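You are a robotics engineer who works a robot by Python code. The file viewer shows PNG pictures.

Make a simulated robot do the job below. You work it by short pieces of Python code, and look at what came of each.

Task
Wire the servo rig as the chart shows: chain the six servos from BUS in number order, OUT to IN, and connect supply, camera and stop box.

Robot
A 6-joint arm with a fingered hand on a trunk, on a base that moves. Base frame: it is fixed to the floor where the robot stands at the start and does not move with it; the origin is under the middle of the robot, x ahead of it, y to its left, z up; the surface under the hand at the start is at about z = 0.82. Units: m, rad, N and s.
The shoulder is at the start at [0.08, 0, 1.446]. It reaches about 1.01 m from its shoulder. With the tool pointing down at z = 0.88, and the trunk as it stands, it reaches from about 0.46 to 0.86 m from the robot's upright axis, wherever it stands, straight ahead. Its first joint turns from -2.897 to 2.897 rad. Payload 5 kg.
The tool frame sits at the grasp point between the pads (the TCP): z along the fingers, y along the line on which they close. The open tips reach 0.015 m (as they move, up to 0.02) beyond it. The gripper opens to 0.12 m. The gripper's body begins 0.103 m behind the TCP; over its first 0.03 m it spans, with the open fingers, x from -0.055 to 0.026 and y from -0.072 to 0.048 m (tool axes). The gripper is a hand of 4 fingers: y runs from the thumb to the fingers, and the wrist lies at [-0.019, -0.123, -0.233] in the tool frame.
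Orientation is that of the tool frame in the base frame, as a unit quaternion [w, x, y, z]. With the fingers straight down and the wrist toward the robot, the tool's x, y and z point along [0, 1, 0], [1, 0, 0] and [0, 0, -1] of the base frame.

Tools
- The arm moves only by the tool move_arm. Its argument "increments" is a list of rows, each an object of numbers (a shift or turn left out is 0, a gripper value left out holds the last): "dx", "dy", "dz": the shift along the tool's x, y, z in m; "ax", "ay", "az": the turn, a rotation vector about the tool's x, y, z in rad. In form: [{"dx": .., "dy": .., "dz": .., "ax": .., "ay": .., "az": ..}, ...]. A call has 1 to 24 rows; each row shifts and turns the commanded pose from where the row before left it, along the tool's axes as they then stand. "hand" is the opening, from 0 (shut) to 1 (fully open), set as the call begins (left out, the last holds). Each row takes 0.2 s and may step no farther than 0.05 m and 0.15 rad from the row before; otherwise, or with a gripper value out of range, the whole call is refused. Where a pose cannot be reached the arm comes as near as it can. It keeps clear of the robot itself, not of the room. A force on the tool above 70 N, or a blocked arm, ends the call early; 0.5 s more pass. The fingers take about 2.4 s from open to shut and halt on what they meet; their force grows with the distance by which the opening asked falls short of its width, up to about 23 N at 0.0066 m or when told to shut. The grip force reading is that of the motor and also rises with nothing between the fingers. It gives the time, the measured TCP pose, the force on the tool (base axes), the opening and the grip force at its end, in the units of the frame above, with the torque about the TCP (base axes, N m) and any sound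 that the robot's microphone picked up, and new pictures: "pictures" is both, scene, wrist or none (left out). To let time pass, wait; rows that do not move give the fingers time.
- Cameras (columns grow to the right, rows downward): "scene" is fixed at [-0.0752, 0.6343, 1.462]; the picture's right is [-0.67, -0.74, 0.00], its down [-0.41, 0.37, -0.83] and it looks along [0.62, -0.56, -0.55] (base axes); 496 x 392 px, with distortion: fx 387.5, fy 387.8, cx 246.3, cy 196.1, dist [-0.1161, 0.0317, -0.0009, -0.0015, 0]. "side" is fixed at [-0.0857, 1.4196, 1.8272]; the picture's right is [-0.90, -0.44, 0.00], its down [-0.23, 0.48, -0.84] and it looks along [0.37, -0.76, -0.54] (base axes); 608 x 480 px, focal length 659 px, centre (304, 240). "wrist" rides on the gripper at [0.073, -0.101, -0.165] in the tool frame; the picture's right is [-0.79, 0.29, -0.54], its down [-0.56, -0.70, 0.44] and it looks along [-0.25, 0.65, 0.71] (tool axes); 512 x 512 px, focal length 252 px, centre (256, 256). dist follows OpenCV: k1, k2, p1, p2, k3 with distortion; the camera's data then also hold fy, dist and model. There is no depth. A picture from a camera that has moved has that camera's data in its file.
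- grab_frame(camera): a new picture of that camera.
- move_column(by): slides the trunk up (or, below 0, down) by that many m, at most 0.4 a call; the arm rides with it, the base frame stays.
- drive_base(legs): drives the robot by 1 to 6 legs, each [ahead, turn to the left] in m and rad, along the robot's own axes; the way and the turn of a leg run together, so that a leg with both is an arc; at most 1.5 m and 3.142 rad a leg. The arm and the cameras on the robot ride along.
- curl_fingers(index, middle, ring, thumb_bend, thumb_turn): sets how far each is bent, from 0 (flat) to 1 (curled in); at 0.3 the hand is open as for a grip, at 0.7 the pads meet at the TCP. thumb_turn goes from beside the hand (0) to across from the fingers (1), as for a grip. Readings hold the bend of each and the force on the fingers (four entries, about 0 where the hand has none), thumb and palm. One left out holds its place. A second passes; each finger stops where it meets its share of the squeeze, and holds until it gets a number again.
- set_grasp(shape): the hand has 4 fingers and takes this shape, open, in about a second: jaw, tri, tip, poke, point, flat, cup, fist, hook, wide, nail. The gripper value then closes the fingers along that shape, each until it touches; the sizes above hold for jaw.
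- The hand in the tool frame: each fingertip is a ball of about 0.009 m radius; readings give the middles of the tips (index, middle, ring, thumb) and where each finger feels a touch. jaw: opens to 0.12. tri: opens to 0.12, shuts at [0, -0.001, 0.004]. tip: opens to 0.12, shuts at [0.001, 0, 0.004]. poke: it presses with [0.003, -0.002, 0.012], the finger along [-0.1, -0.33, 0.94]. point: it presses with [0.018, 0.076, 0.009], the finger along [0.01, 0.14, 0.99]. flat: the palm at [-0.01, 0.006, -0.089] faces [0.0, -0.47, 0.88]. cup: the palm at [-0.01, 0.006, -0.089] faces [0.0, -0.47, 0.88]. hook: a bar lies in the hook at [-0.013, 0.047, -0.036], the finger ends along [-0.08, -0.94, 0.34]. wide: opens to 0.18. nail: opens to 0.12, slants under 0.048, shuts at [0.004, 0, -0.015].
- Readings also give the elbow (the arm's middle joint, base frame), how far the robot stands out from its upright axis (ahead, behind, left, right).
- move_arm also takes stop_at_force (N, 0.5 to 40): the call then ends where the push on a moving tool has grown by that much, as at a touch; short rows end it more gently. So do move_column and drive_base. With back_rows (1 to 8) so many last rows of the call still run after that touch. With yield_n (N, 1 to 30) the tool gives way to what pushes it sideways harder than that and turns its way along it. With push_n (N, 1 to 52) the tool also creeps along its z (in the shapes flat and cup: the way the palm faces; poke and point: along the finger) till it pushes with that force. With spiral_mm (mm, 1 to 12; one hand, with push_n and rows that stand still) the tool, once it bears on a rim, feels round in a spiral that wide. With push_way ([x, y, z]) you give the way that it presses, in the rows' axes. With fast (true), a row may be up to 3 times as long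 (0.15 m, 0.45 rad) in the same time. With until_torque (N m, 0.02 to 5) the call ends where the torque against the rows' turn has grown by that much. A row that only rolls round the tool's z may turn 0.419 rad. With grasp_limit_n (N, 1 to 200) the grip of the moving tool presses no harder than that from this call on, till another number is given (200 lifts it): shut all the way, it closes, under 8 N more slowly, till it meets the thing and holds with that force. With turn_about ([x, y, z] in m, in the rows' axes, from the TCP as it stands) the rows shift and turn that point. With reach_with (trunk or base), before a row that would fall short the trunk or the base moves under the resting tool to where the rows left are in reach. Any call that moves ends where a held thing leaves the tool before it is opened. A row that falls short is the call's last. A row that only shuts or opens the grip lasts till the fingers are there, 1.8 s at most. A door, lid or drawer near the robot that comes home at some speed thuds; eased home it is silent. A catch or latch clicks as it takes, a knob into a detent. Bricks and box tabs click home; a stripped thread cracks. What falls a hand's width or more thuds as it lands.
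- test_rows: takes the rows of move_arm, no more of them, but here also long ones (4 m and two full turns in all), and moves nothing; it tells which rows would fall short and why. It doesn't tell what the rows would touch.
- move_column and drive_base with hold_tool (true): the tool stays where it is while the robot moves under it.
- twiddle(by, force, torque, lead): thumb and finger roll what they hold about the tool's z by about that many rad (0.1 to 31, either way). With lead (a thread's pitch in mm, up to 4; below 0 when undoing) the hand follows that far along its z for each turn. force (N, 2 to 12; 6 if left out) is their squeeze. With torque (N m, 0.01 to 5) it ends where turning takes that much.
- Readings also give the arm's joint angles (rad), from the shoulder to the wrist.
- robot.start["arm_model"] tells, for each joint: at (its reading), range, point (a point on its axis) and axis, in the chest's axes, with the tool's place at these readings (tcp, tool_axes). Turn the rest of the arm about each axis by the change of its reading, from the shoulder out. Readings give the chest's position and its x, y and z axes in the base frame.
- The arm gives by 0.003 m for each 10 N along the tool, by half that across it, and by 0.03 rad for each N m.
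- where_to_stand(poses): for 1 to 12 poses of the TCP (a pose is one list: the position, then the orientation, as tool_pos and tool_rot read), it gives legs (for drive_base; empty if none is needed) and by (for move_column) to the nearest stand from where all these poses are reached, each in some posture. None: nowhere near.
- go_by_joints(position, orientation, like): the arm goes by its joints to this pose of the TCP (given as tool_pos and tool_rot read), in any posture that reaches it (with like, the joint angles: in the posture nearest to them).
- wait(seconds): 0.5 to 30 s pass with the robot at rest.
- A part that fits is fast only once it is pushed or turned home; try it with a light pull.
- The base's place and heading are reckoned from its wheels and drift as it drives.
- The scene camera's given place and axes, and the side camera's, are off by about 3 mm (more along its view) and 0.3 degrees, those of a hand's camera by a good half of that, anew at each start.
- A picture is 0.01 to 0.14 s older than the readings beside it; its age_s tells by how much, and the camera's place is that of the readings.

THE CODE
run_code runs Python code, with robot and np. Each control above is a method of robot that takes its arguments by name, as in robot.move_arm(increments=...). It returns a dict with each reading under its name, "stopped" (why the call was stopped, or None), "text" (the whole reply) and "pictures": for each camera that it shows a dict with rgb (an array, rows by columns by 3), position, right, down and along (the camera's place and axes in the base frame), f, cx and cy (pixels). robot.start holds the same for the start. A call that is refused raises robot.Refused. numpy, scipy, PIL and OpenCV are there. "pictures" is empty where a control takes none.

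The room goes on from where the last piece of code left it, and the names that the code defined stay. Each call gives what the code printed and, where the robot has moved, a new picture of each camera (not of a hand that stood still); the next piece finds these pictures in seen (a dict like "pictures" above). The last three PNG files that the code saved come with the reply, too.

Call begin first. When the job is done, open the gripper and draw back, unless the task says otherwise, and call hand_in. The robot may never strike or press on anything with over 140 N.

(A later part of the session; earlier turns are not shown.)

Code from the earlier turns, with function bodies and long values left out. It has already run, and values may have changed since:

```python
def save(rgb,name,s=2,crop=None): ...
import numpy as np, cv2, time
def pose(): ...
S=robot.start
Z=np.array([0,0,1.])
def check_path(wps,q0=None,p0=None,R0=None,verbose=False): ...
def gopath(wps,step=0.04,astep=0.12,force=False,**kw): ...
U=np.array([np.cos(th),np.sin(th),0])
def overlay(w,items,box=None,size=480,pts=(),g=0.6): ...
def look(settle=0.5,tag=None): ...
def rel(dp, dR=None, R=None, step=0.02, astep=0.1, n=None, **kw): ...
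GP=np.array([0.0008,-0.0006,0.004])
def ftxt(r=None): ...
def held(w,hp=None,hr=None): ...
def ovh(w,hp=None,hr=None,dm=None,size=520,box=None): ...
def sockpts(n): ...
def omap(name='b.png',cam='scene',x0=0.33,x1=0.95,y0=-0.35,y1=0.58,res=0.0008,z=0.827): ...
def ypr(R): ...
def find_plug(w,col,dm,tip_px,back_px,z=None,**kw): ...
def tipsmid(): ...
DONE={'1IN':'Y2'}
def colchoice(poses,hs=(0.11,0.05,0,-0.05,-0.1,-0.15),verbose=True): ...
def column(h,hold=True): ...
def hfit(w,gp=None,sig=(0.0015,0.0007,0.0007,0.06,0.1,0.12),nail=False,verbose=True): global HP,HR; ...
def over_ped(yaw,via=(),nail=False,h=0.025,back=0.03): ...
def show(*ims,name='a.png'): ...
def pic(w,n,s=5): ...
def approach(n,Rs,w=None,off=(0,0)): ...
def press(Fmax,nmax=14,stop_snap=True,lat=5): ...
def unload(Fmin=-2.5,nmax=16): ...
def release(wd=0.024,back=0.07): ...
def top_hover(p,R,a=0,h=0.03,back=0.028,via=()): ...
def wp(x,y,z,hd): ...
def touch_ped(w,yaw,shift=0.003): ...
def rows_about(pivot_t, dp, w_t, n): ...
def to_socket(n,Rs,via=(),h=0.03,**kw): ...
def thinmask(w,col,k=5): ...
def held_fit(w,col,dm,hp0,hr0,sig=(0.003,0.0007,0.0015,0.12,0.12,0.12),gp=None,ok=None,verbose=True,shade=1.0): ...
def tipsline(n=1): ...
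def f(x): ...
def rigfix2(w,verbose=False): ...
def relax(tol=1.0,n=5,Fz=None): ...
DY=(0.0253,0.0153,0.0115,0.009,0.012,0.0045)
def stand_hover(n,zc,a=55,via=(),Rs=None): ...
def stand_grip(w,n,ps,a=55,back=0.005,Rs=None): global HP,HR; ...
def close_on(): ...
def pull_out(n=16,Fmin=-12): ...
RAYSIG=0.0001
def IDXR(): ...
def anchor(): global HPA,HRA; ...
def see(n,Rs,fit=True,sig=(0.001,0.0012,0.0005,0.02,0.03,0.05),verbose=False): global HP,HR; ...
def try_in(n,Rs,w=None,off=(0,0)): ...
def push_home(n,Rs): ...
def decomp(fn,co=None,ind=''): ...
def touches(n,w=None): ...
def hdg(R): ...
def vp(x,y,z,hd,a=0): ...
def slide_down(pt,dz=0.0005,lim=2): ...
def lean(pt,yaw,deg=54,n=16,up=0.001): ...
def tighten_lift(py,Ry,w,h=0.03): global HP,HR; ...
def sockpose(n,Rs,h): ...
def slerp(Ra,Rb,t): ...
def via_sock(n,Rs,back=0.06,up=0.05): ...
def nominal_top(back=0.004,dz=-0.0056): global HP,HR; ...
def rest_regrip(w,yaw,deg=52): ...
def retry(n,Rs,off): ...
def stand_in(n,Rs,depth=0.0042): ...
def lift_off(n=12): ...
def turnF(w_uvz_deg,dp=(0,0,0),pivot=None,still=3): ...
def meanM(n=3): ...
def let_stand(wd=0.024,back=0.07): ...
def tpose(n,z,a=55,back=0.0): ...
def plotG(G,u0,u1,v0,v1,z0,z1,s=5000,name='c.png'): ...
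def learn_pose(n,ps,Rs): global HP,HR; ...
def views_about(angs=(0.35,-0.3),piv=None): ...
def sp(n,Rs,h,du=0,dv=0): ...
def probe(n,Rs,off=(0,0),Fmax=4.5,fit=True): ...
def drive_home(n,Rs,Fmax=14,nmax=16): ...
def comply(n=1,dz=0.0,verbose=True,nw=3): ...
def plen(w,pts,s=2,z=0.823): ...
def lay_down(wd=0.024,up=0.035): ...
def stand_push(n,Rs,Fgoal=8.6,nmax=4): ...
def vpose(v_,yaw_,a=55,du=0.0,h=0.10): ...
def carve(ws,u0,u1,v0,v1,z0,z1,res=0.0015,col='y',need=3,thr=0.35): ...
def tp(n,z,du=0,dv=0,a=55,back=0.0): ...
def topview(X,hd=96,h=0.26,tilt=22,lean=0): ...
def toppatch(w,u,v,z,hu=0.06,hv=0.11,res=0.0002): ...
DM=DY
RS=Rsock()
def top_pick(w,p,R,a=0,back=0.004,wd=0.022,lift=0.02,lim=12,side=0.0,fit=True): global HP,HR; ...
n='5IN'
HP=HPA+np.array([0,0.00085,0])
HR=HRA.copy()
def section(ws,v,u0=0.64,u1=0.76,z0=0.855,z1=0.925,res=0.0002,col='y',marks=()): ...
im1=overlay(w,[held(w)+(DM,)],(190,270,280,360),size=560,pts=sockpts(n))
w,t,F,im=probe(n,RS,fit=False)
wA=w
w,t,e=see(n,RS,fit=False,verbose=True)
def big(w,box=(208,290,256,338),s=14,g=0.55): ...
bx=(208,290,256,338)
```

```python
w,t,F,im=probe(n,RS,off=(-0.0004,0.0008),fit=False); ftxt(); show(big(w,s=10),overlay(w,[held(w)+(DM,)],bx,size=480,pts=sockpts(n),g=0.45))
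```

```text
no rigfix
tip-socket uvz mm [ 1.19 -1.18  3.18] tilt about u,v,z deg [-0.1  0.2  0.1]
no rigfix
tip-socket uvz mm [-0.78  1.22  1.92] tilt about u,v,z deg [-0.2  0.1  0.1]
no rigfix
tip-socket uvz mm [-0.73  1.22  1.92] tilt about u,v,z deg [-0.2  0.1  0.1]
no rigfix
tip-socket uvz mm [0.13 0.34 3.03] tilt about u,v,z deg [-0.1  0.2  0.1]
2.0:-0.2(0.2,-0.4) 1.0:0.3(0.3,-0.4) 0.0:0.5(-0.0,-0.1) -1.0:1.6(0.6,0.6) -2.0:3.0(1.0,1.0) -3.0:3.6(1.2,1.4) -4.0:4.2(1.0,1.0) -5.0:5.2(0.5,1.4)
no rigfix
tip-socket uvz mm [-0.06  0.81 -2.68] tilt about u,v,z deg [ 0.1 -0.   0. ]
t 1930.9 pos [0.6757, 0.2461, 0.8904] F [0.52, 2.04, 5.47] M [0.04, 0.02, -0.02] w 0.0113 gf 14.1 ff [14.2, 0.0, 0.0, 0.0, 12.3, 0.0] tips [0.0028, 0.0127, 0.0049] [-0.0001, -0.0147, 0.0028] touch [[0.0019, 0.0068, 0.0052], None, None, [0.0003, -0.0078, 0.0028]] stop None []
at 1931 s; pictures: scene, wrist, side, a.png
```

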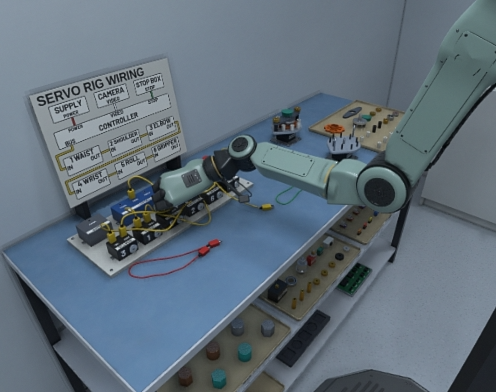

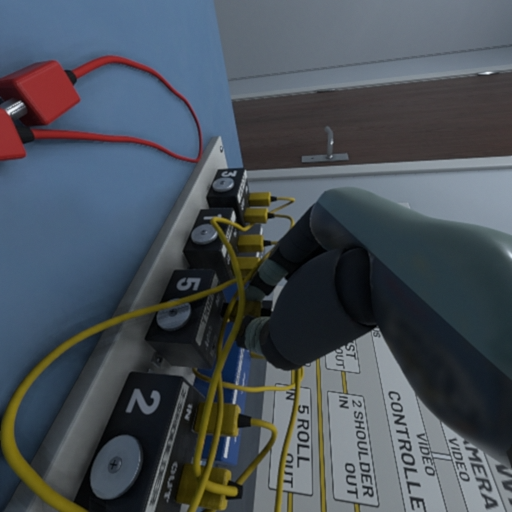

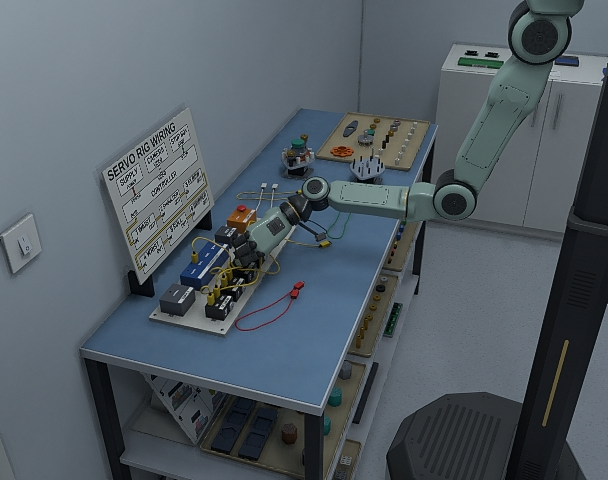

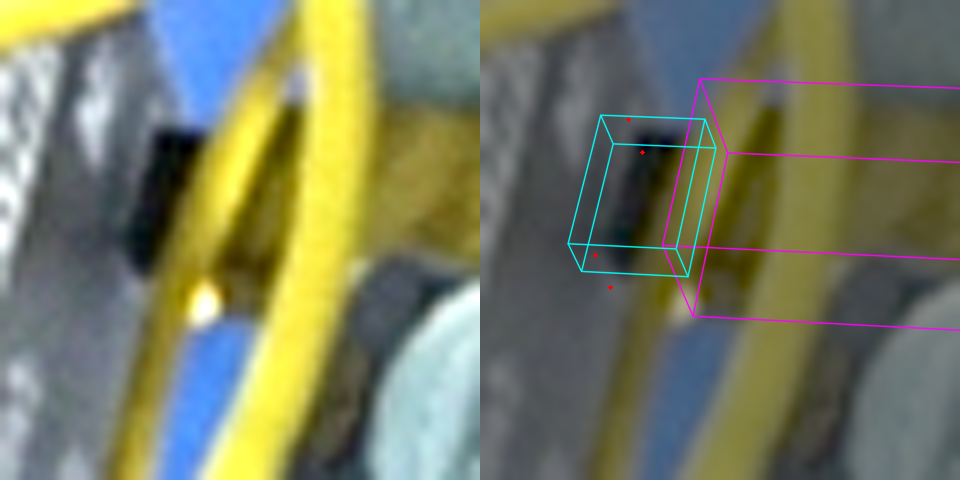

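```python
ok_,im=drive_home(n,RS,Fmax=13); print(ok_); ftxt(); show(im)
```

```text
F [0.7 2.5 6.7] M [-0.028  0.01  -0.006] turn [-0.3  0.  -0. ] -> [0.5 1.6 6. ] []
F [0.1 1.6 8.9] M [-0.015  0.036 -0.018] turn [-0.   0.7 -0.5] -> [0.2 1.1 9.2] []
F [0.2 1.  9.4] M [0.025 0.022 0.001] turn [0.1 0.  0. ] -> [0.1 0.6 9. ] []
F [0.2 1.3 9.1] M [-0.003  0.025 -0.003] turn [-0.   0.1 -0. ] -> [-0.4  1.2 11.2] []
F [-0.5  1.1 10.9] M [-0.008  0.007 -0.04 ] turn [-0.   0.  -2.4] -> [-0.6  0.6  8.9] []
F [-0.2  0.4  7.9] M [ 0.03  -0.015 -0.011] turn [ 0.4 -0.  -0. ] -> [0.2 1.1 8.3] []
F [-0.2  1.2  8. ] M [ 0.007 -0.012  0.01 ] turn [ 0. -0.  0.] -> [-0.5  1.3  7.8] ['heard: snap']
drive 7.4/90.0 6.0/90.9 6.9/89.8 7.7/89.3 8.8/89.2 9.2/86.0 9.0/86.0 11.2/86.9 8.9/85.0 8.3/84.5 7.8/84.0 SNAP
press 8.2/82.5 10.0/82.2 10.4/82.0 11.9/81.7 F [-1.4 -0.6 11.9]
no rigfix
tip-socket uvz mm [  1.07   2.1  -12.04] tilt about u,v,z deg [ 0.3  0.7 -3. ]
pull 11.1/81.7 9.2/81.9 7.3/82.1 6.1/82.7 4.1/82.9 4.1/82.9 2.6/83.2 1.4/83.3 -0.0/83.6 -1.4/84.0 -3.7/84.2 F [ 0.1 -1.  -3.7]
True
t 1966.8 pos [0.6781, 0.2475, 0.8842] F [0.19, -0.96, -3.74] M [0.02, 0.02, 0.05] w 0.0115 gf 13.9 ff [12.7, 0.0, 0.1, 0.0, 13.5, 0.0] tips [0.003, 0.0121, 0.0051] [-0.0013, -0.0162, 0.0033] touch [[0.0018, 0.0071, 0.0054], None, None, [0.0001, -0.0088, 0.0026]] stop None []
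at 1967 s; pictures: scene, wrist, side, a.png
```

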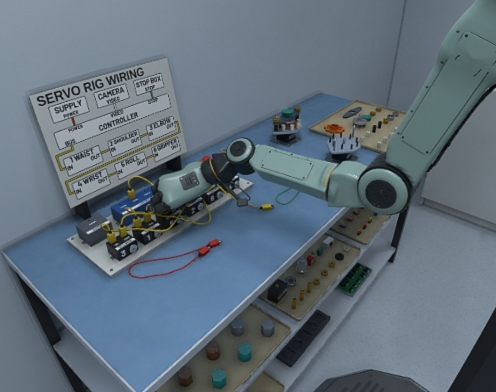

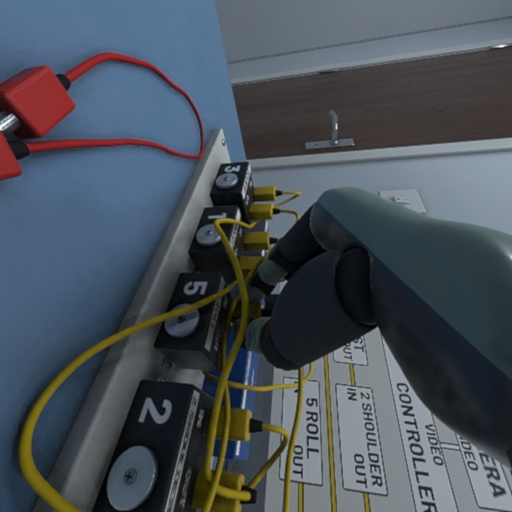

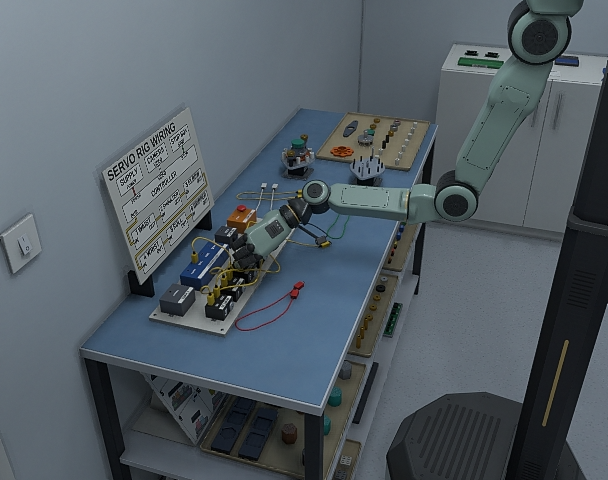

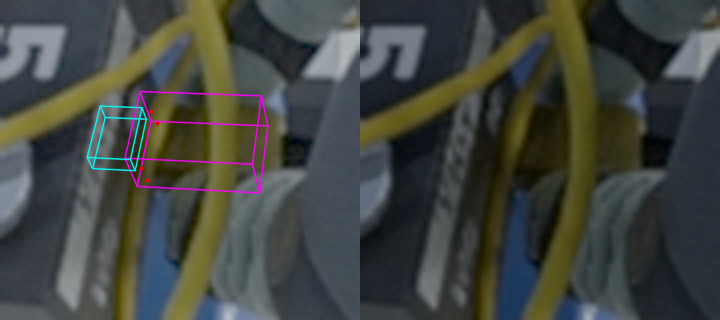

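```python
print(DONE)
DONE[n]=list(DONE.values())[0] if False else 'Y4'
release(); ftxt(); w=look()
```

```text
{'1IN': 'Y2', 'BUS': 'Y2', '1OUT': 'Y3', '2IN': 'Y3', '3IN': 'Y1', '2OUT': 'Y1', '4IN': 'Y5', '3OUT': 'Y5'}
t 1972.7 pos [0.6243, 0.2359, 0.9394] F [-0.5, -0.5, -0.1] M [0.0, 0.01, -0.03] w 0.0215 gf 0.0 ff [0.0, 0.1, 0.0, 0.0, 0.1, 0.1] tips [0.0017, 0.0209, 0.0055] [-0.0003, -0.0215, 0.0045] touch None stop None []
at 1973 s; pictures: scene, wrist, side
```

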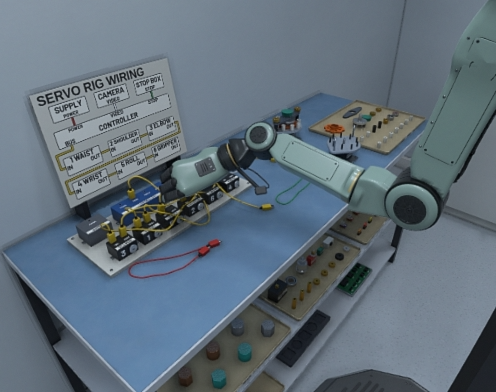

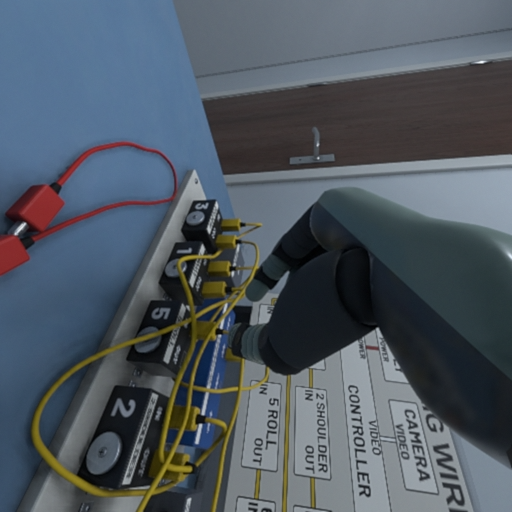

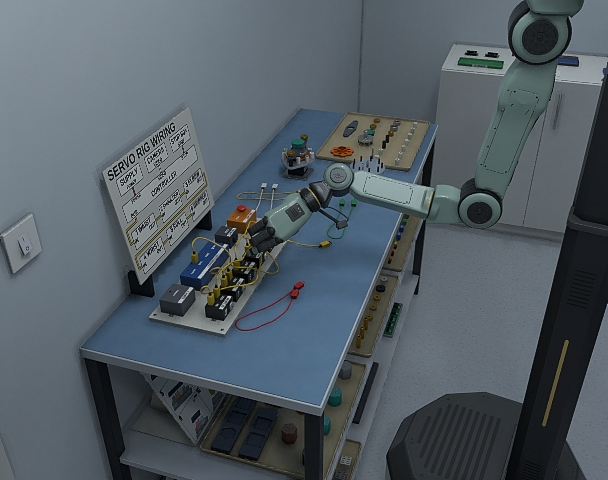

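```python
rel(Z*0.04-U*0.02,step=0.02)
p,R=pose(); pe,Re=vp(0.56,-0.03,0.93,70)
gopath([((p+pe)/2+Z*0.04,slerp(R,Re,0.5)),(pe,Re)],step=0.03)
w=look(); save(w['rgb'],'a.png',s=2); omap('b.png')
```

```text
at 1979 s; pictures: scene, wrist, side, a.png, b.png
```

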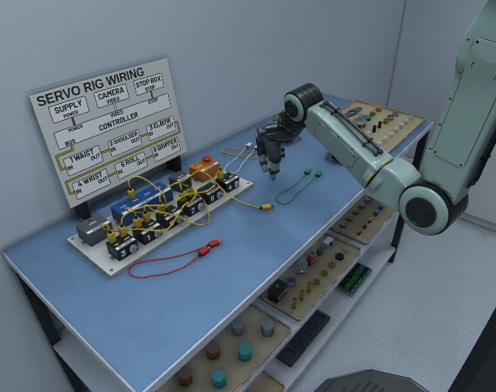

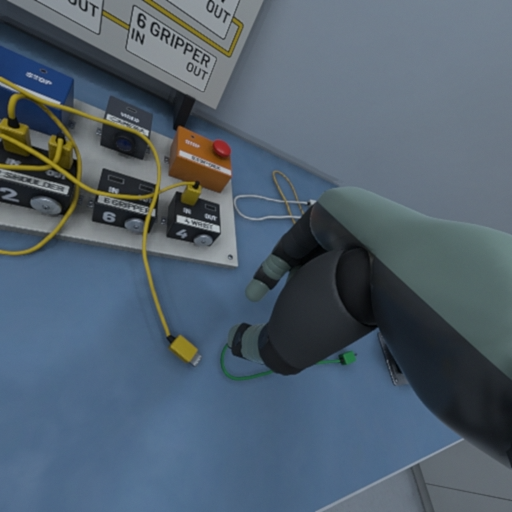

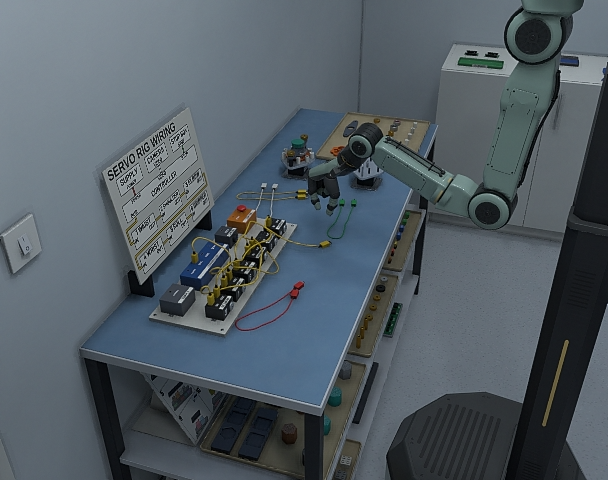

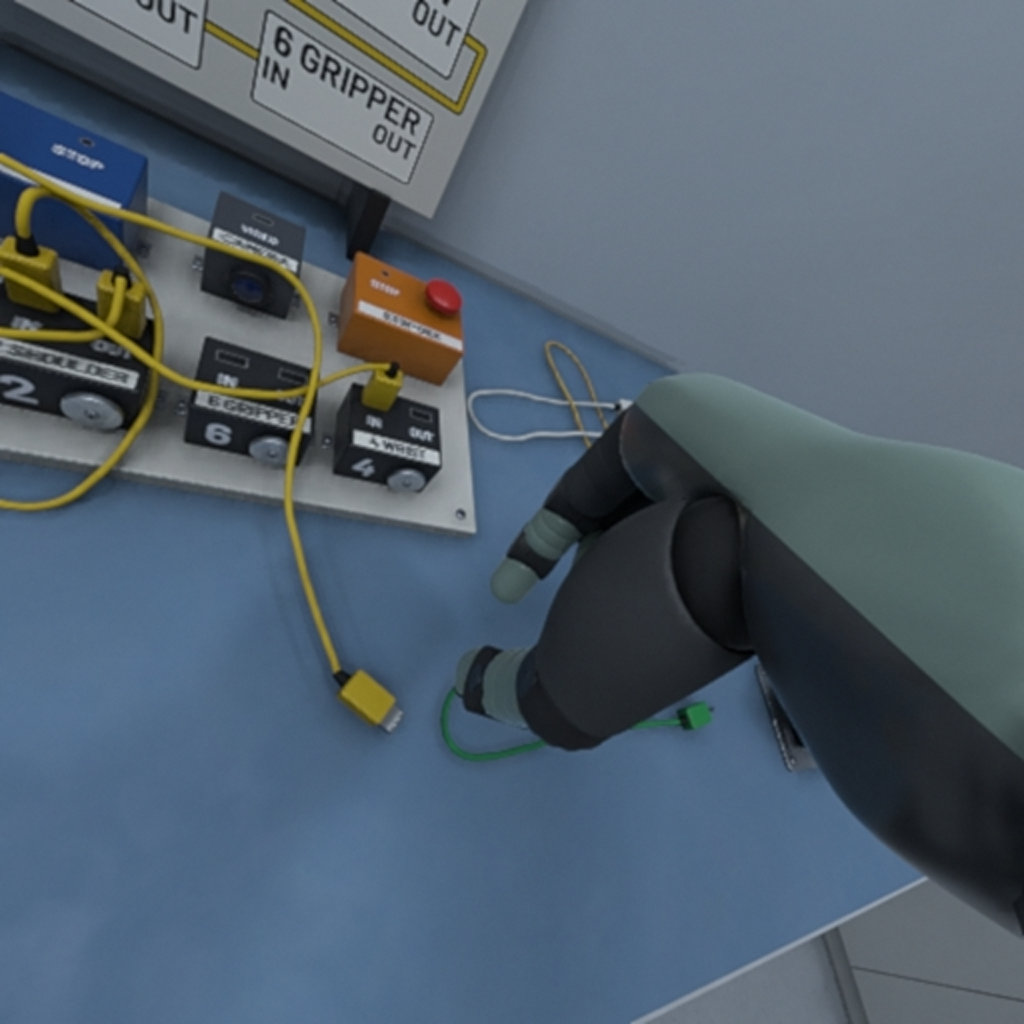

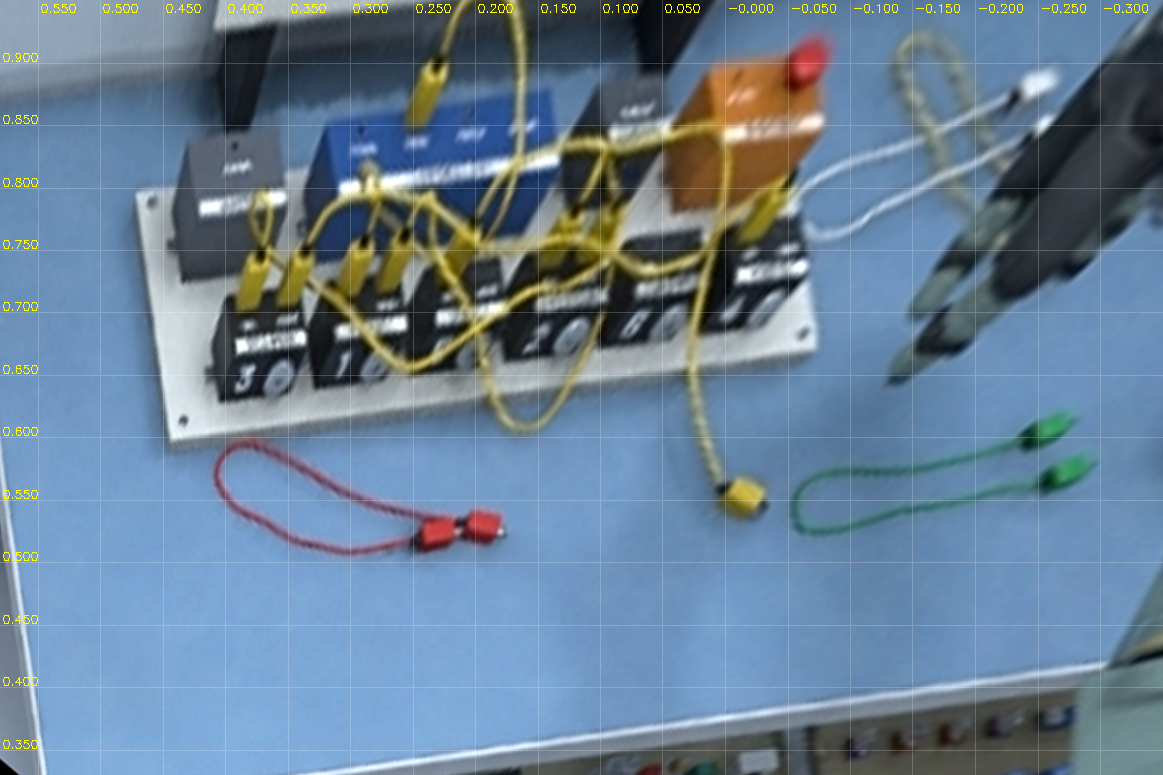

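```python
p0,R0,c=find_plug(w,'y',DY,(193,356),(174,342)); print(p0,ypr(R0),c)
hd=ypr(R0)[0]%360
for h_ in (hd,hd-10): print(colchoice([vp(p0[0],p0[1],z,h_) for z in (0.83,0.86)],hs=(0.11,0.08,0.05)))
```

```text
[ 0.5486 -0.0132  0.8267] [-119.9798   -0.        0.    ] 17.362260269955687
0.11 [-0.46  0.09]
0.08 [0.09 0.09]
0.05 [ 0.09 -0.17]
0.08
0.11 [-0.34  0.19]
0.08 [0.19 0.11]
0.05 [ 0.11 -0.01]
0.08
at 1979 s; pictures: none, as the robot has not moved
```

```python
column(0.08)
w,p1,R1,im0=top_hover(p0,R0,via=[vp(0.55,-0.03,0.93,120),vp(0.55,-0.03,0.92,180),vp(0.555,-0.01,0.90,225)])
show(im0)
```

```text
plug [ 0.5498 -0.0156  0.8267] [-118.5   -0.     0. ] moved 2.7 cost 55
at 1988 s; pictures: scene, wrist, side, a.png
```

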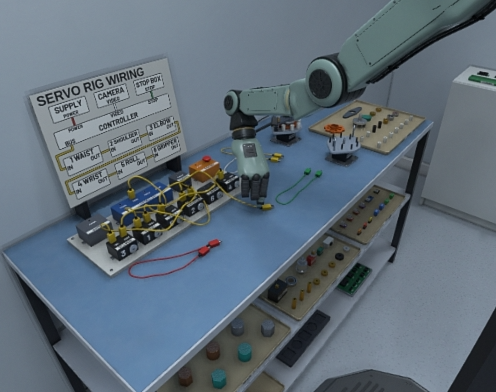

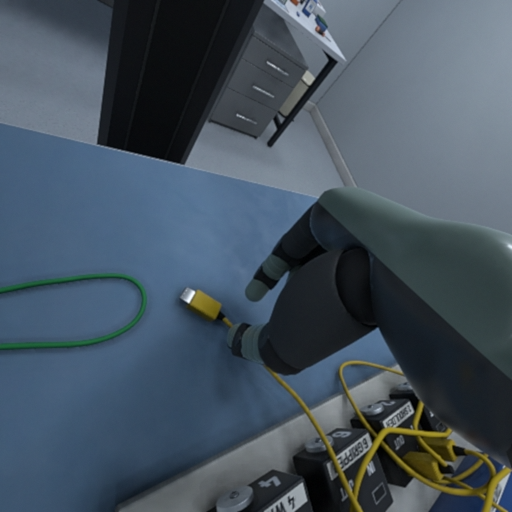

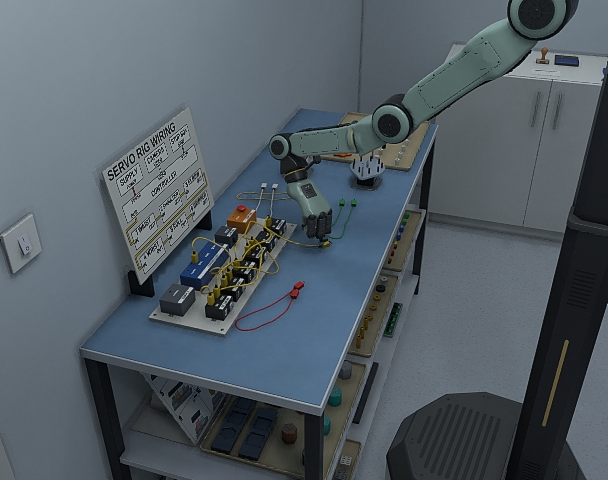

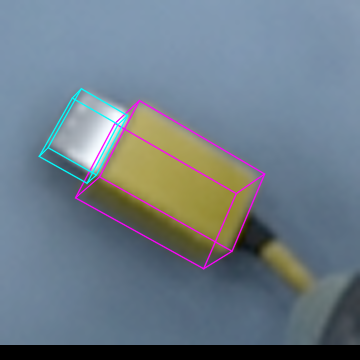

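```python
w,im=top_pick(w,p1,R1); show(im)
```

```text
refit moved 1.4 cost 72
plug centre from pinch [ 4.4 -0.7 -5. ] pinch height 10.8 ff [0.7, 0.0, 0.1, 0.0, 0.0, 0.0]
t 1999.3 pos [0.5492, -0.0107, 0.8543] F [-0.41, -0.05, 0.18] M [-0.01, -0.02, -0.01] w 0.0113 gf 11.8 ff [11.8, 0.0, 0.0, 0.0, 11.8, 0.0] tips [0.0017, 0.0142, 0.0055] [0.001, -0.0149, 0.0033] touch [[0.0024, 0.0083, 0.0052], None, None, [0.0007, -0.0082, 0.0027]] stop None []
held mm [-0.61  0.65 -0.2 ] deg [-1.2  0.5  1.1] cost 88
at 1999 s; pictures: scene, wrist, side, a.png
```

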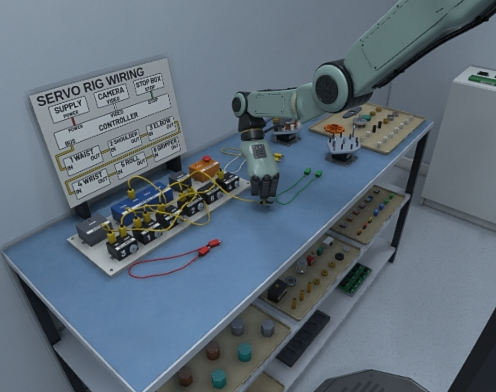

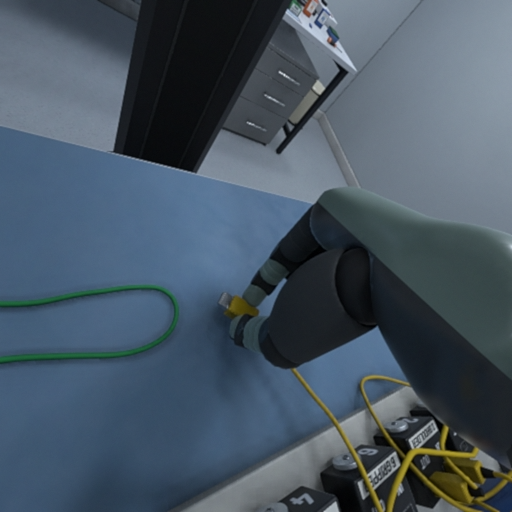

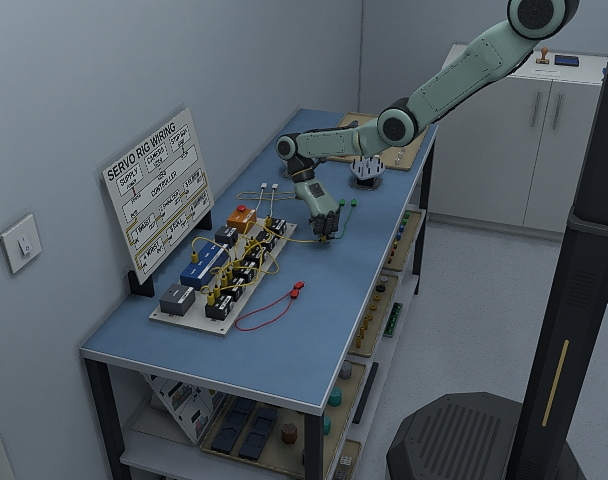

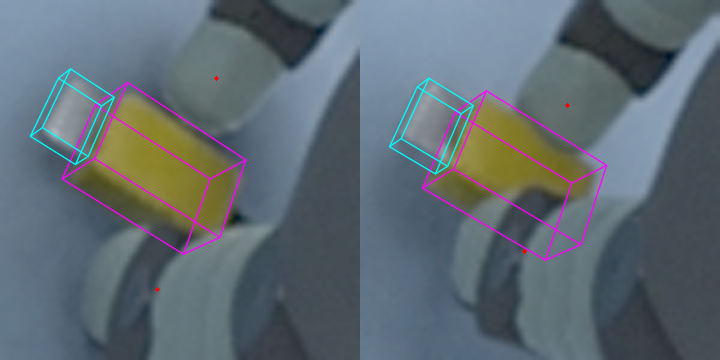

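```python
gopath([wp(0.535,0.0,0.852,205),wp(0.52,0.03,0.852,165),wp(0.512,0.075,0.85,125),wp(0.52,0.12,0.85,95)],step=0.015,astep=0.08)
column(0.03)
yaw=np.radians(86); w,im=over_ped(yaw,h=0.02); show(im)
```

```text
held mm [-0.01  0.36 -0.24] deg [-1.3 -0.1  0.3] cost 73
ped [0.5264 0.1953 0.8268] -103.1 moved 1.0 mm cost 27
at 2010 s; pictures: scene, wrist, side, a.png
```

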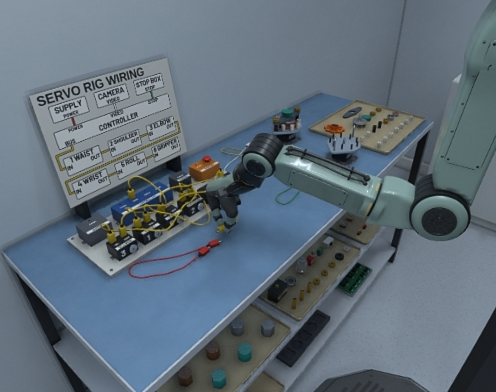

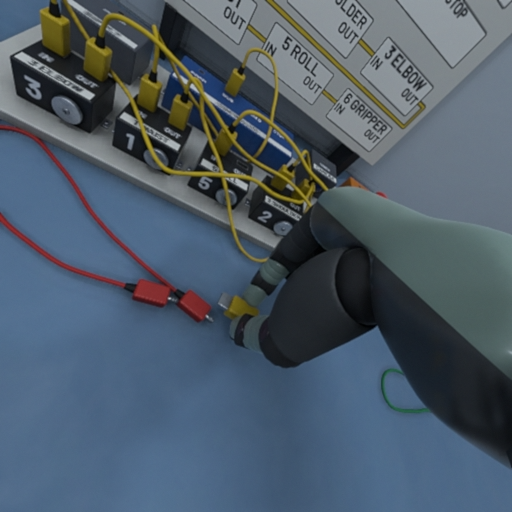

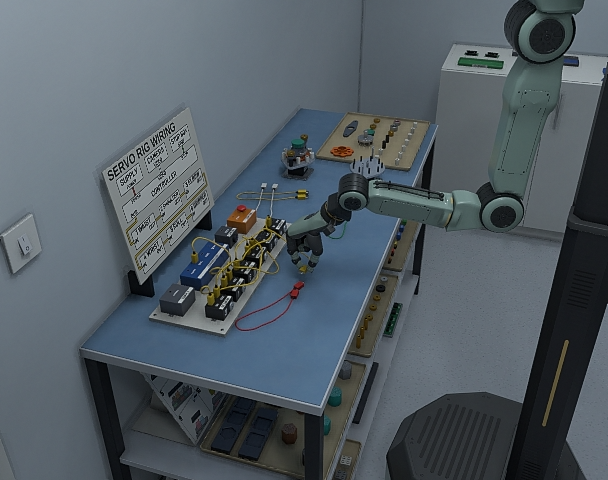

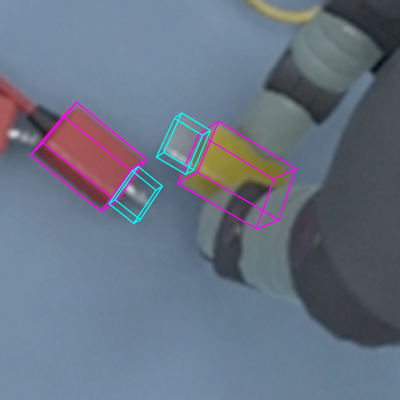

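```python
w,im=rest_regrip(w,yaw); show(im)
```

```text
set down at [-0.9 -0.4 -0.1] [12.0, 0.1, 0.1, 0.1, 12.1, 0.0]
slide 1.2/5.2 2.2/4.6 2.5/4.2 2.5/3.9 pinch over centre 0.5 [2.8, 0.0, 0.0, 0.1, 2.9, 0.0]
t 2024.6 pos [0.5259, 0.1898, 0.8439] F [0.19, 0.22, 0.81] M [-0.03, -0.03, 0.03] w 0.0126 gf 2.3 ff [2.4, 0.0, 0.1, 0.0, 2.1, 0.0] tips [0.0017, 0.0157, 0.0048] [0.0, -0.0159, 0.0022] touch [[0.0004, 0.0079, 0.0046], None, None, [0.0006, -0.0086, 0.0044]] stop None []
on rest [0.5274 0.1979 0.8388] [ 91.5 -11.8  -0. ] cost 16
centre from pinch [ 4.9 -1.2 -3.5]
held mm [-0.61 -0.71  0.31] deg [-1.8  0.6  0.7] cost 65
a_rel 41.0 gf 14.7
t 2027.5 pos [0.5258, 0.1906, 0.8719] F [0.32, -0.27, -0.23] M [-0.02, 0.0, 0.0] w 0.009 gf 14.7 ff [13.4, 0.1, 0.1, 0.0, 13.4, 0.0] tips [0.0014, 0.0138, 0.0054] [-0.0005, -0.0148, 0.0031] touch [[0.0012, 0.0076, 0.0052], None, None, [0.0008, -0.0081, 0.0042]] stop None []
at 2028 s; pictures: scene, wrist, side, a.png
```

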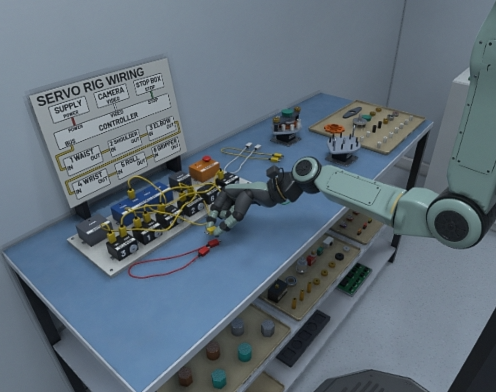

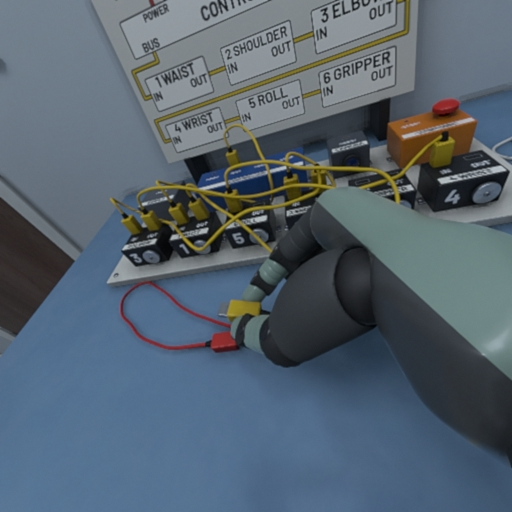

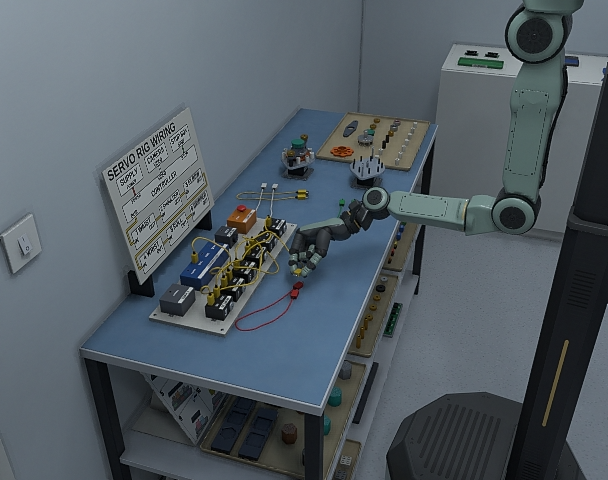

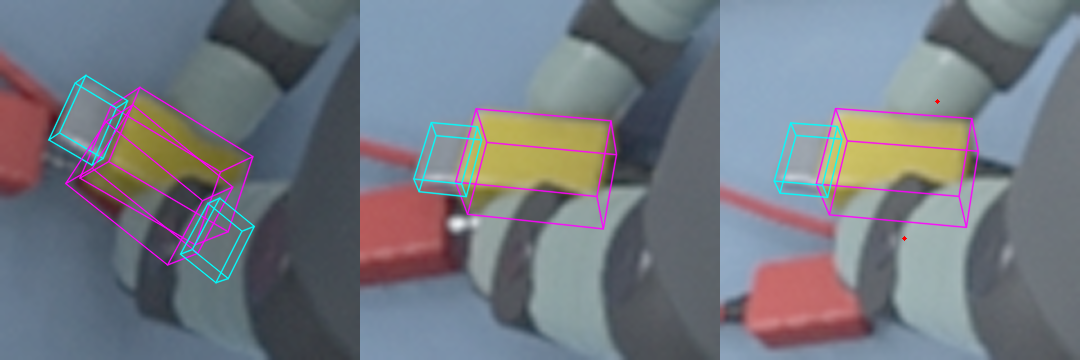

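```python
HP0,HR0=HP.copy(),HR.copy(); print('now',(HR.T@(HP-GP)*1000).round(1),'RAYSIG',RAYSIG, 'touch',S.get('touch'))
res=[]
for dz in (0,-0.0015,-0.003):
    HP=HP0+HR0[:,2]*dz; HR=HR0.copy()
    hfit(w,sig=(0.001,0.0007,0.0005,0.05,0.06,0.08)); print(dz,(HR.T@(HP-GP)*1000).round(1),np.degrees(np.arctan2(HR[2,0],HR[0,0])).round(1)); res.append((HP.copy(),HR.copy(),ovh(w,dm=DM,size=420,box=(210,285,275,335))))
show(*[r[2] for r in res]); HP,HR=HP0,HR0
print('tipsmid',tipsmid(),GP)
```

```text
now [ 4.3 -0.4 -1.7] RAYSIG 0.0001 touch [[0.0012, 0.0076, 0.0052], None, None, [0.0008, -0.0081, 0.0042]]
held mm [-0.02 -0.17  0.  ] deg [-0.5  0.2  0.8] cost 61
0 [ 4.2 -0.6 -1.7] 41.3
held mm [ 0.34 -0.72  0.22] deg [-1.1 -0.6  0.3] cost 65
-0.0015 [ 4.6 -1.1 -3. ] 40.5
held mm [ 0.66 -1.29  0.43] deg [-1.8 -1.2  0.2] cost 72
-0.003 [ 4.9 -1.7 -4.4] 39.8
tipsmid [ 0.0004 -0.0005  0.0043] [ 0.0008 -0.0006  0.004 ]
at 2028 s; pictures: a.png
```

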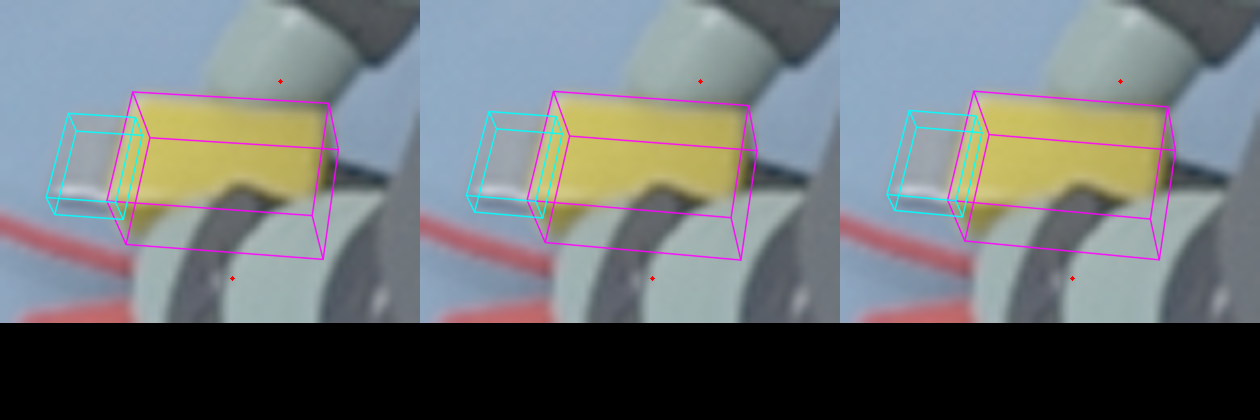

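```python
HP,HR=res[0][:2]; anchor()
n='6IN'
path=via_sock(n,RS,back=0.06,up=0.05)+[sp(n,RS,0.035,du=0.006)]
print(check_path(path))
gopath(path,step=0.02,astep=0.08,stop_at_force=4)
w,t,e=see(n,RS,fit=False,verbose=True); ftxt(); show(overlay(w,[held(w)+(DM,)],(150,230,330,410),size=800,pts=sockpts(n)))
```

```text
(2.4854311960098695e-08, np.float64(0.14866920198252898), np.float64(0.9809966494828062), array([ 0.1293,  0.2324,  0.    ,  1.4104,  1.0306, -1.1319, -2.221 ]))
rigfix [('4OUT', 0.96), ('boxS', 0.87)] [-0.97 -0.64 -0.2 ] 0.12
tip-socket uvz mm [ 4.88 -2.21 35.78] tilt about u,v,z deg [-0.1 -0.1  0.1]
t 2038.7 pos [0.7009, 0.0936, 0.9299] F [0.4, 0.07, 0.06] M [0.02, 0.0, -0.02] w 0.009 gf 13.8 ff [13.3, 0.0, 0.0, 0.1, 13.3, 0.0] tips [0.0014, 0.0138, 0.0054] [-0.0005, -0.0148, 0.0031] touch [[0.001, 0.008, 0.0049], None, None, [0.0013, -0.0079, 0.0037]] stop None []
at 2039 s; pictures: scene, wrist, side, a.png
```

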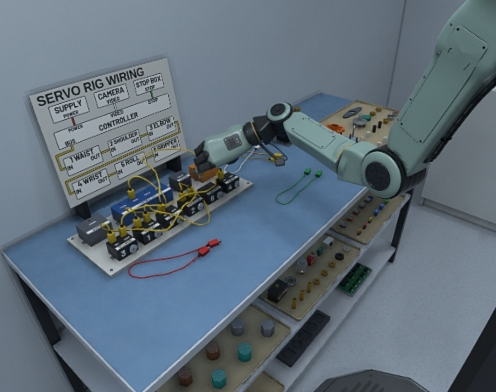

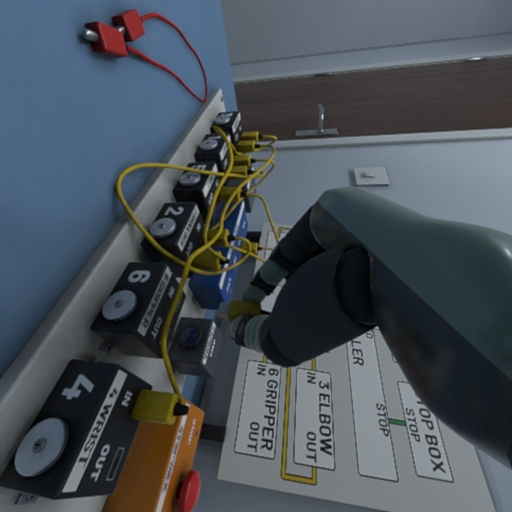

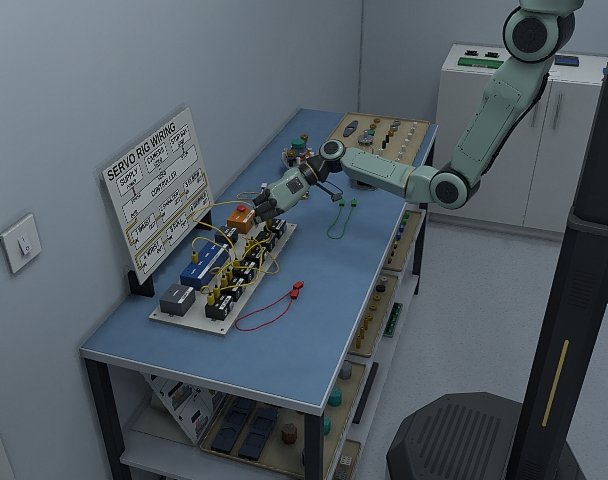

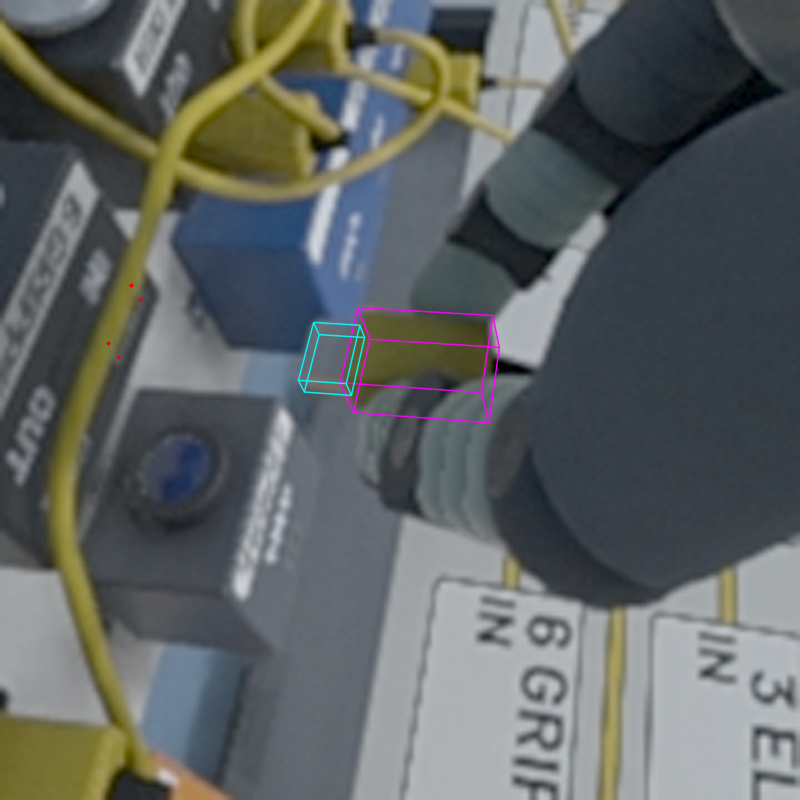

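```python
gopath([sp(n,RS,0.02,du=0.008),sp(n,RS,0.006,du=0.008)],step=0.004,stop_at_force=3)
w,t,e=see(n,RS,fit=False,verbose=True); im1=overlay(w,[held(w)+(DM,)],(190,270,280,360),size=560,pts=sockpts(n))
rel(np.array([-t[0],-t[1],0.004-t[2]]),step=0.003,stop_at_force=3)
w,t,e=see(n,RS,fit=False,verbose=True); ftxt(); show(im1,overlay(w,[held(w)+(DM,)],(190,270,280,360),size=560,pts=sockpts(n)))
```

```text
rigfix: none
no rigfix
tip-socket uvz mm [6.98 2.19 4.95] tilt about u,v,z deg [0.2 0.2 0.1]
rigfix: none
no rigfix
tip-socket uvz mm [ 0.47 -0.42  3.74] tilt about u,v,z deg [0.3 0.1 0. ]
t 2042.9 pos [0.6956, 0.0944, 0.8974] F [-0.34, -0.48, -0.03] M [-0.02, -0.02, -0.01] w 0.009 gf 13.6 ff [13.3, 0.1, 0.0, 0.0, 13.3, 0.1] tips [0.0014, 0.0138, 0.0054] [-0.0005, -0.0148, 0.0031] touch [[0.0008, 0.0085, 0.006], None, None, [0.0012, -0.008, 0.0031]] stop None []
at 2043 s; pictures: scene, wrist, side, a.png
```

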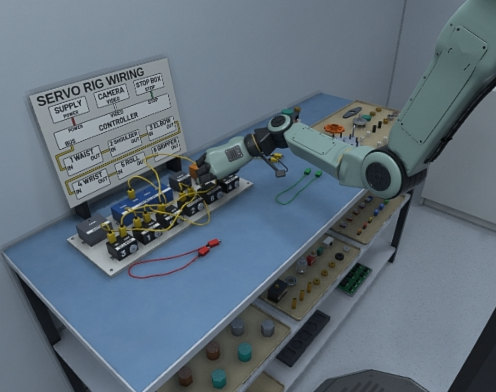

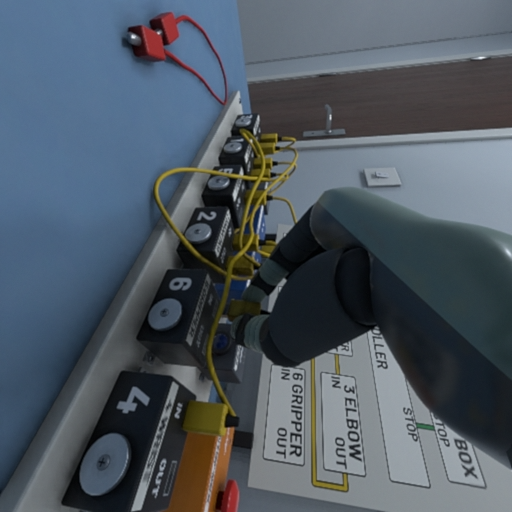

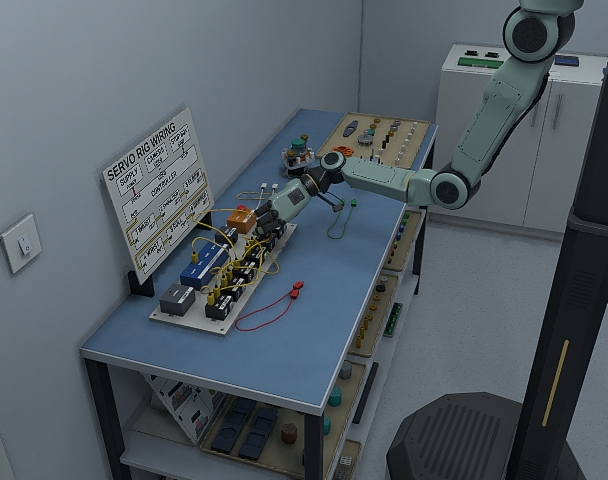

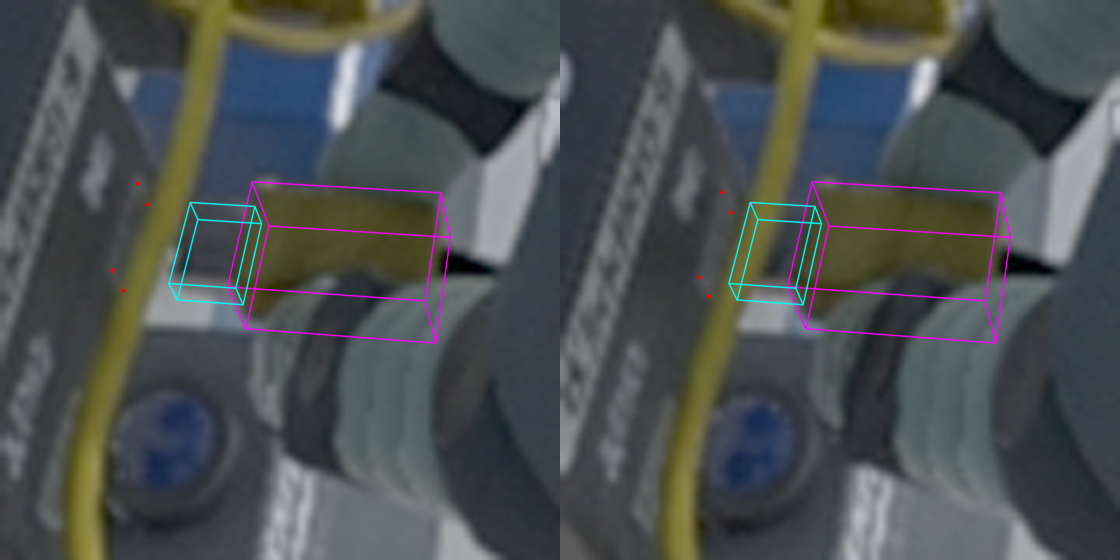

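```python
w,t,F,im=probe(n,RS,fit=False); ftxt(); show(big(w,s=10),overlay(w,[held(w)+(DM,)],bx,size=480,pts=sockpts(n),g=0.45))
```

```text
no rigfix
tip-socket uvz mm [ 0.48 -0.43  3.79] tilt about u,v,z deg [0.3 0.1 0. ]
tip-socket uvz mm [ 0.09 -0.1   2.75] tilt about u,v,z deg [ 0.2  0.2 -0. ]
1.7:0.2(-0.0,0.2) 0.7:0.1(-0.2,-0.2) -0.3:0.3(-0.1,0.1) -1.3:1.2(-0.2,0.4) -2.3:1.4(-0.1,0.3) -3.3:2.6(-0.2,0.4) -4.3:4.5(-0.5,0.8) -5.3:5.5(-0.4,-0.0)
no rigfix
tip-socket uvz mm [ 0.9  -1.09 -1.74] tilt about u,v,z deg [ 0.4 -0.1  0.1]
t 2052.1 pos [0.695, 0.0943, 0.8927] F [0.03, 0.34, 5.82] M [0.03, -0.01, 0.05] w 0.0097 gf 14.2 ff [14.1, 0.1, 0.0, 0.0, 13.9, 0.0] tips [0.0014, 0.0138, 0.0054] [-0.0005, -0.0148, 0.0031] touch [[0.0013, 0.0076, 0.0052], None, None, [0.0007, -0.0075, 0.0033]] stop None []
at 2052 s; pictures: scene, wrist, side, a.png
```

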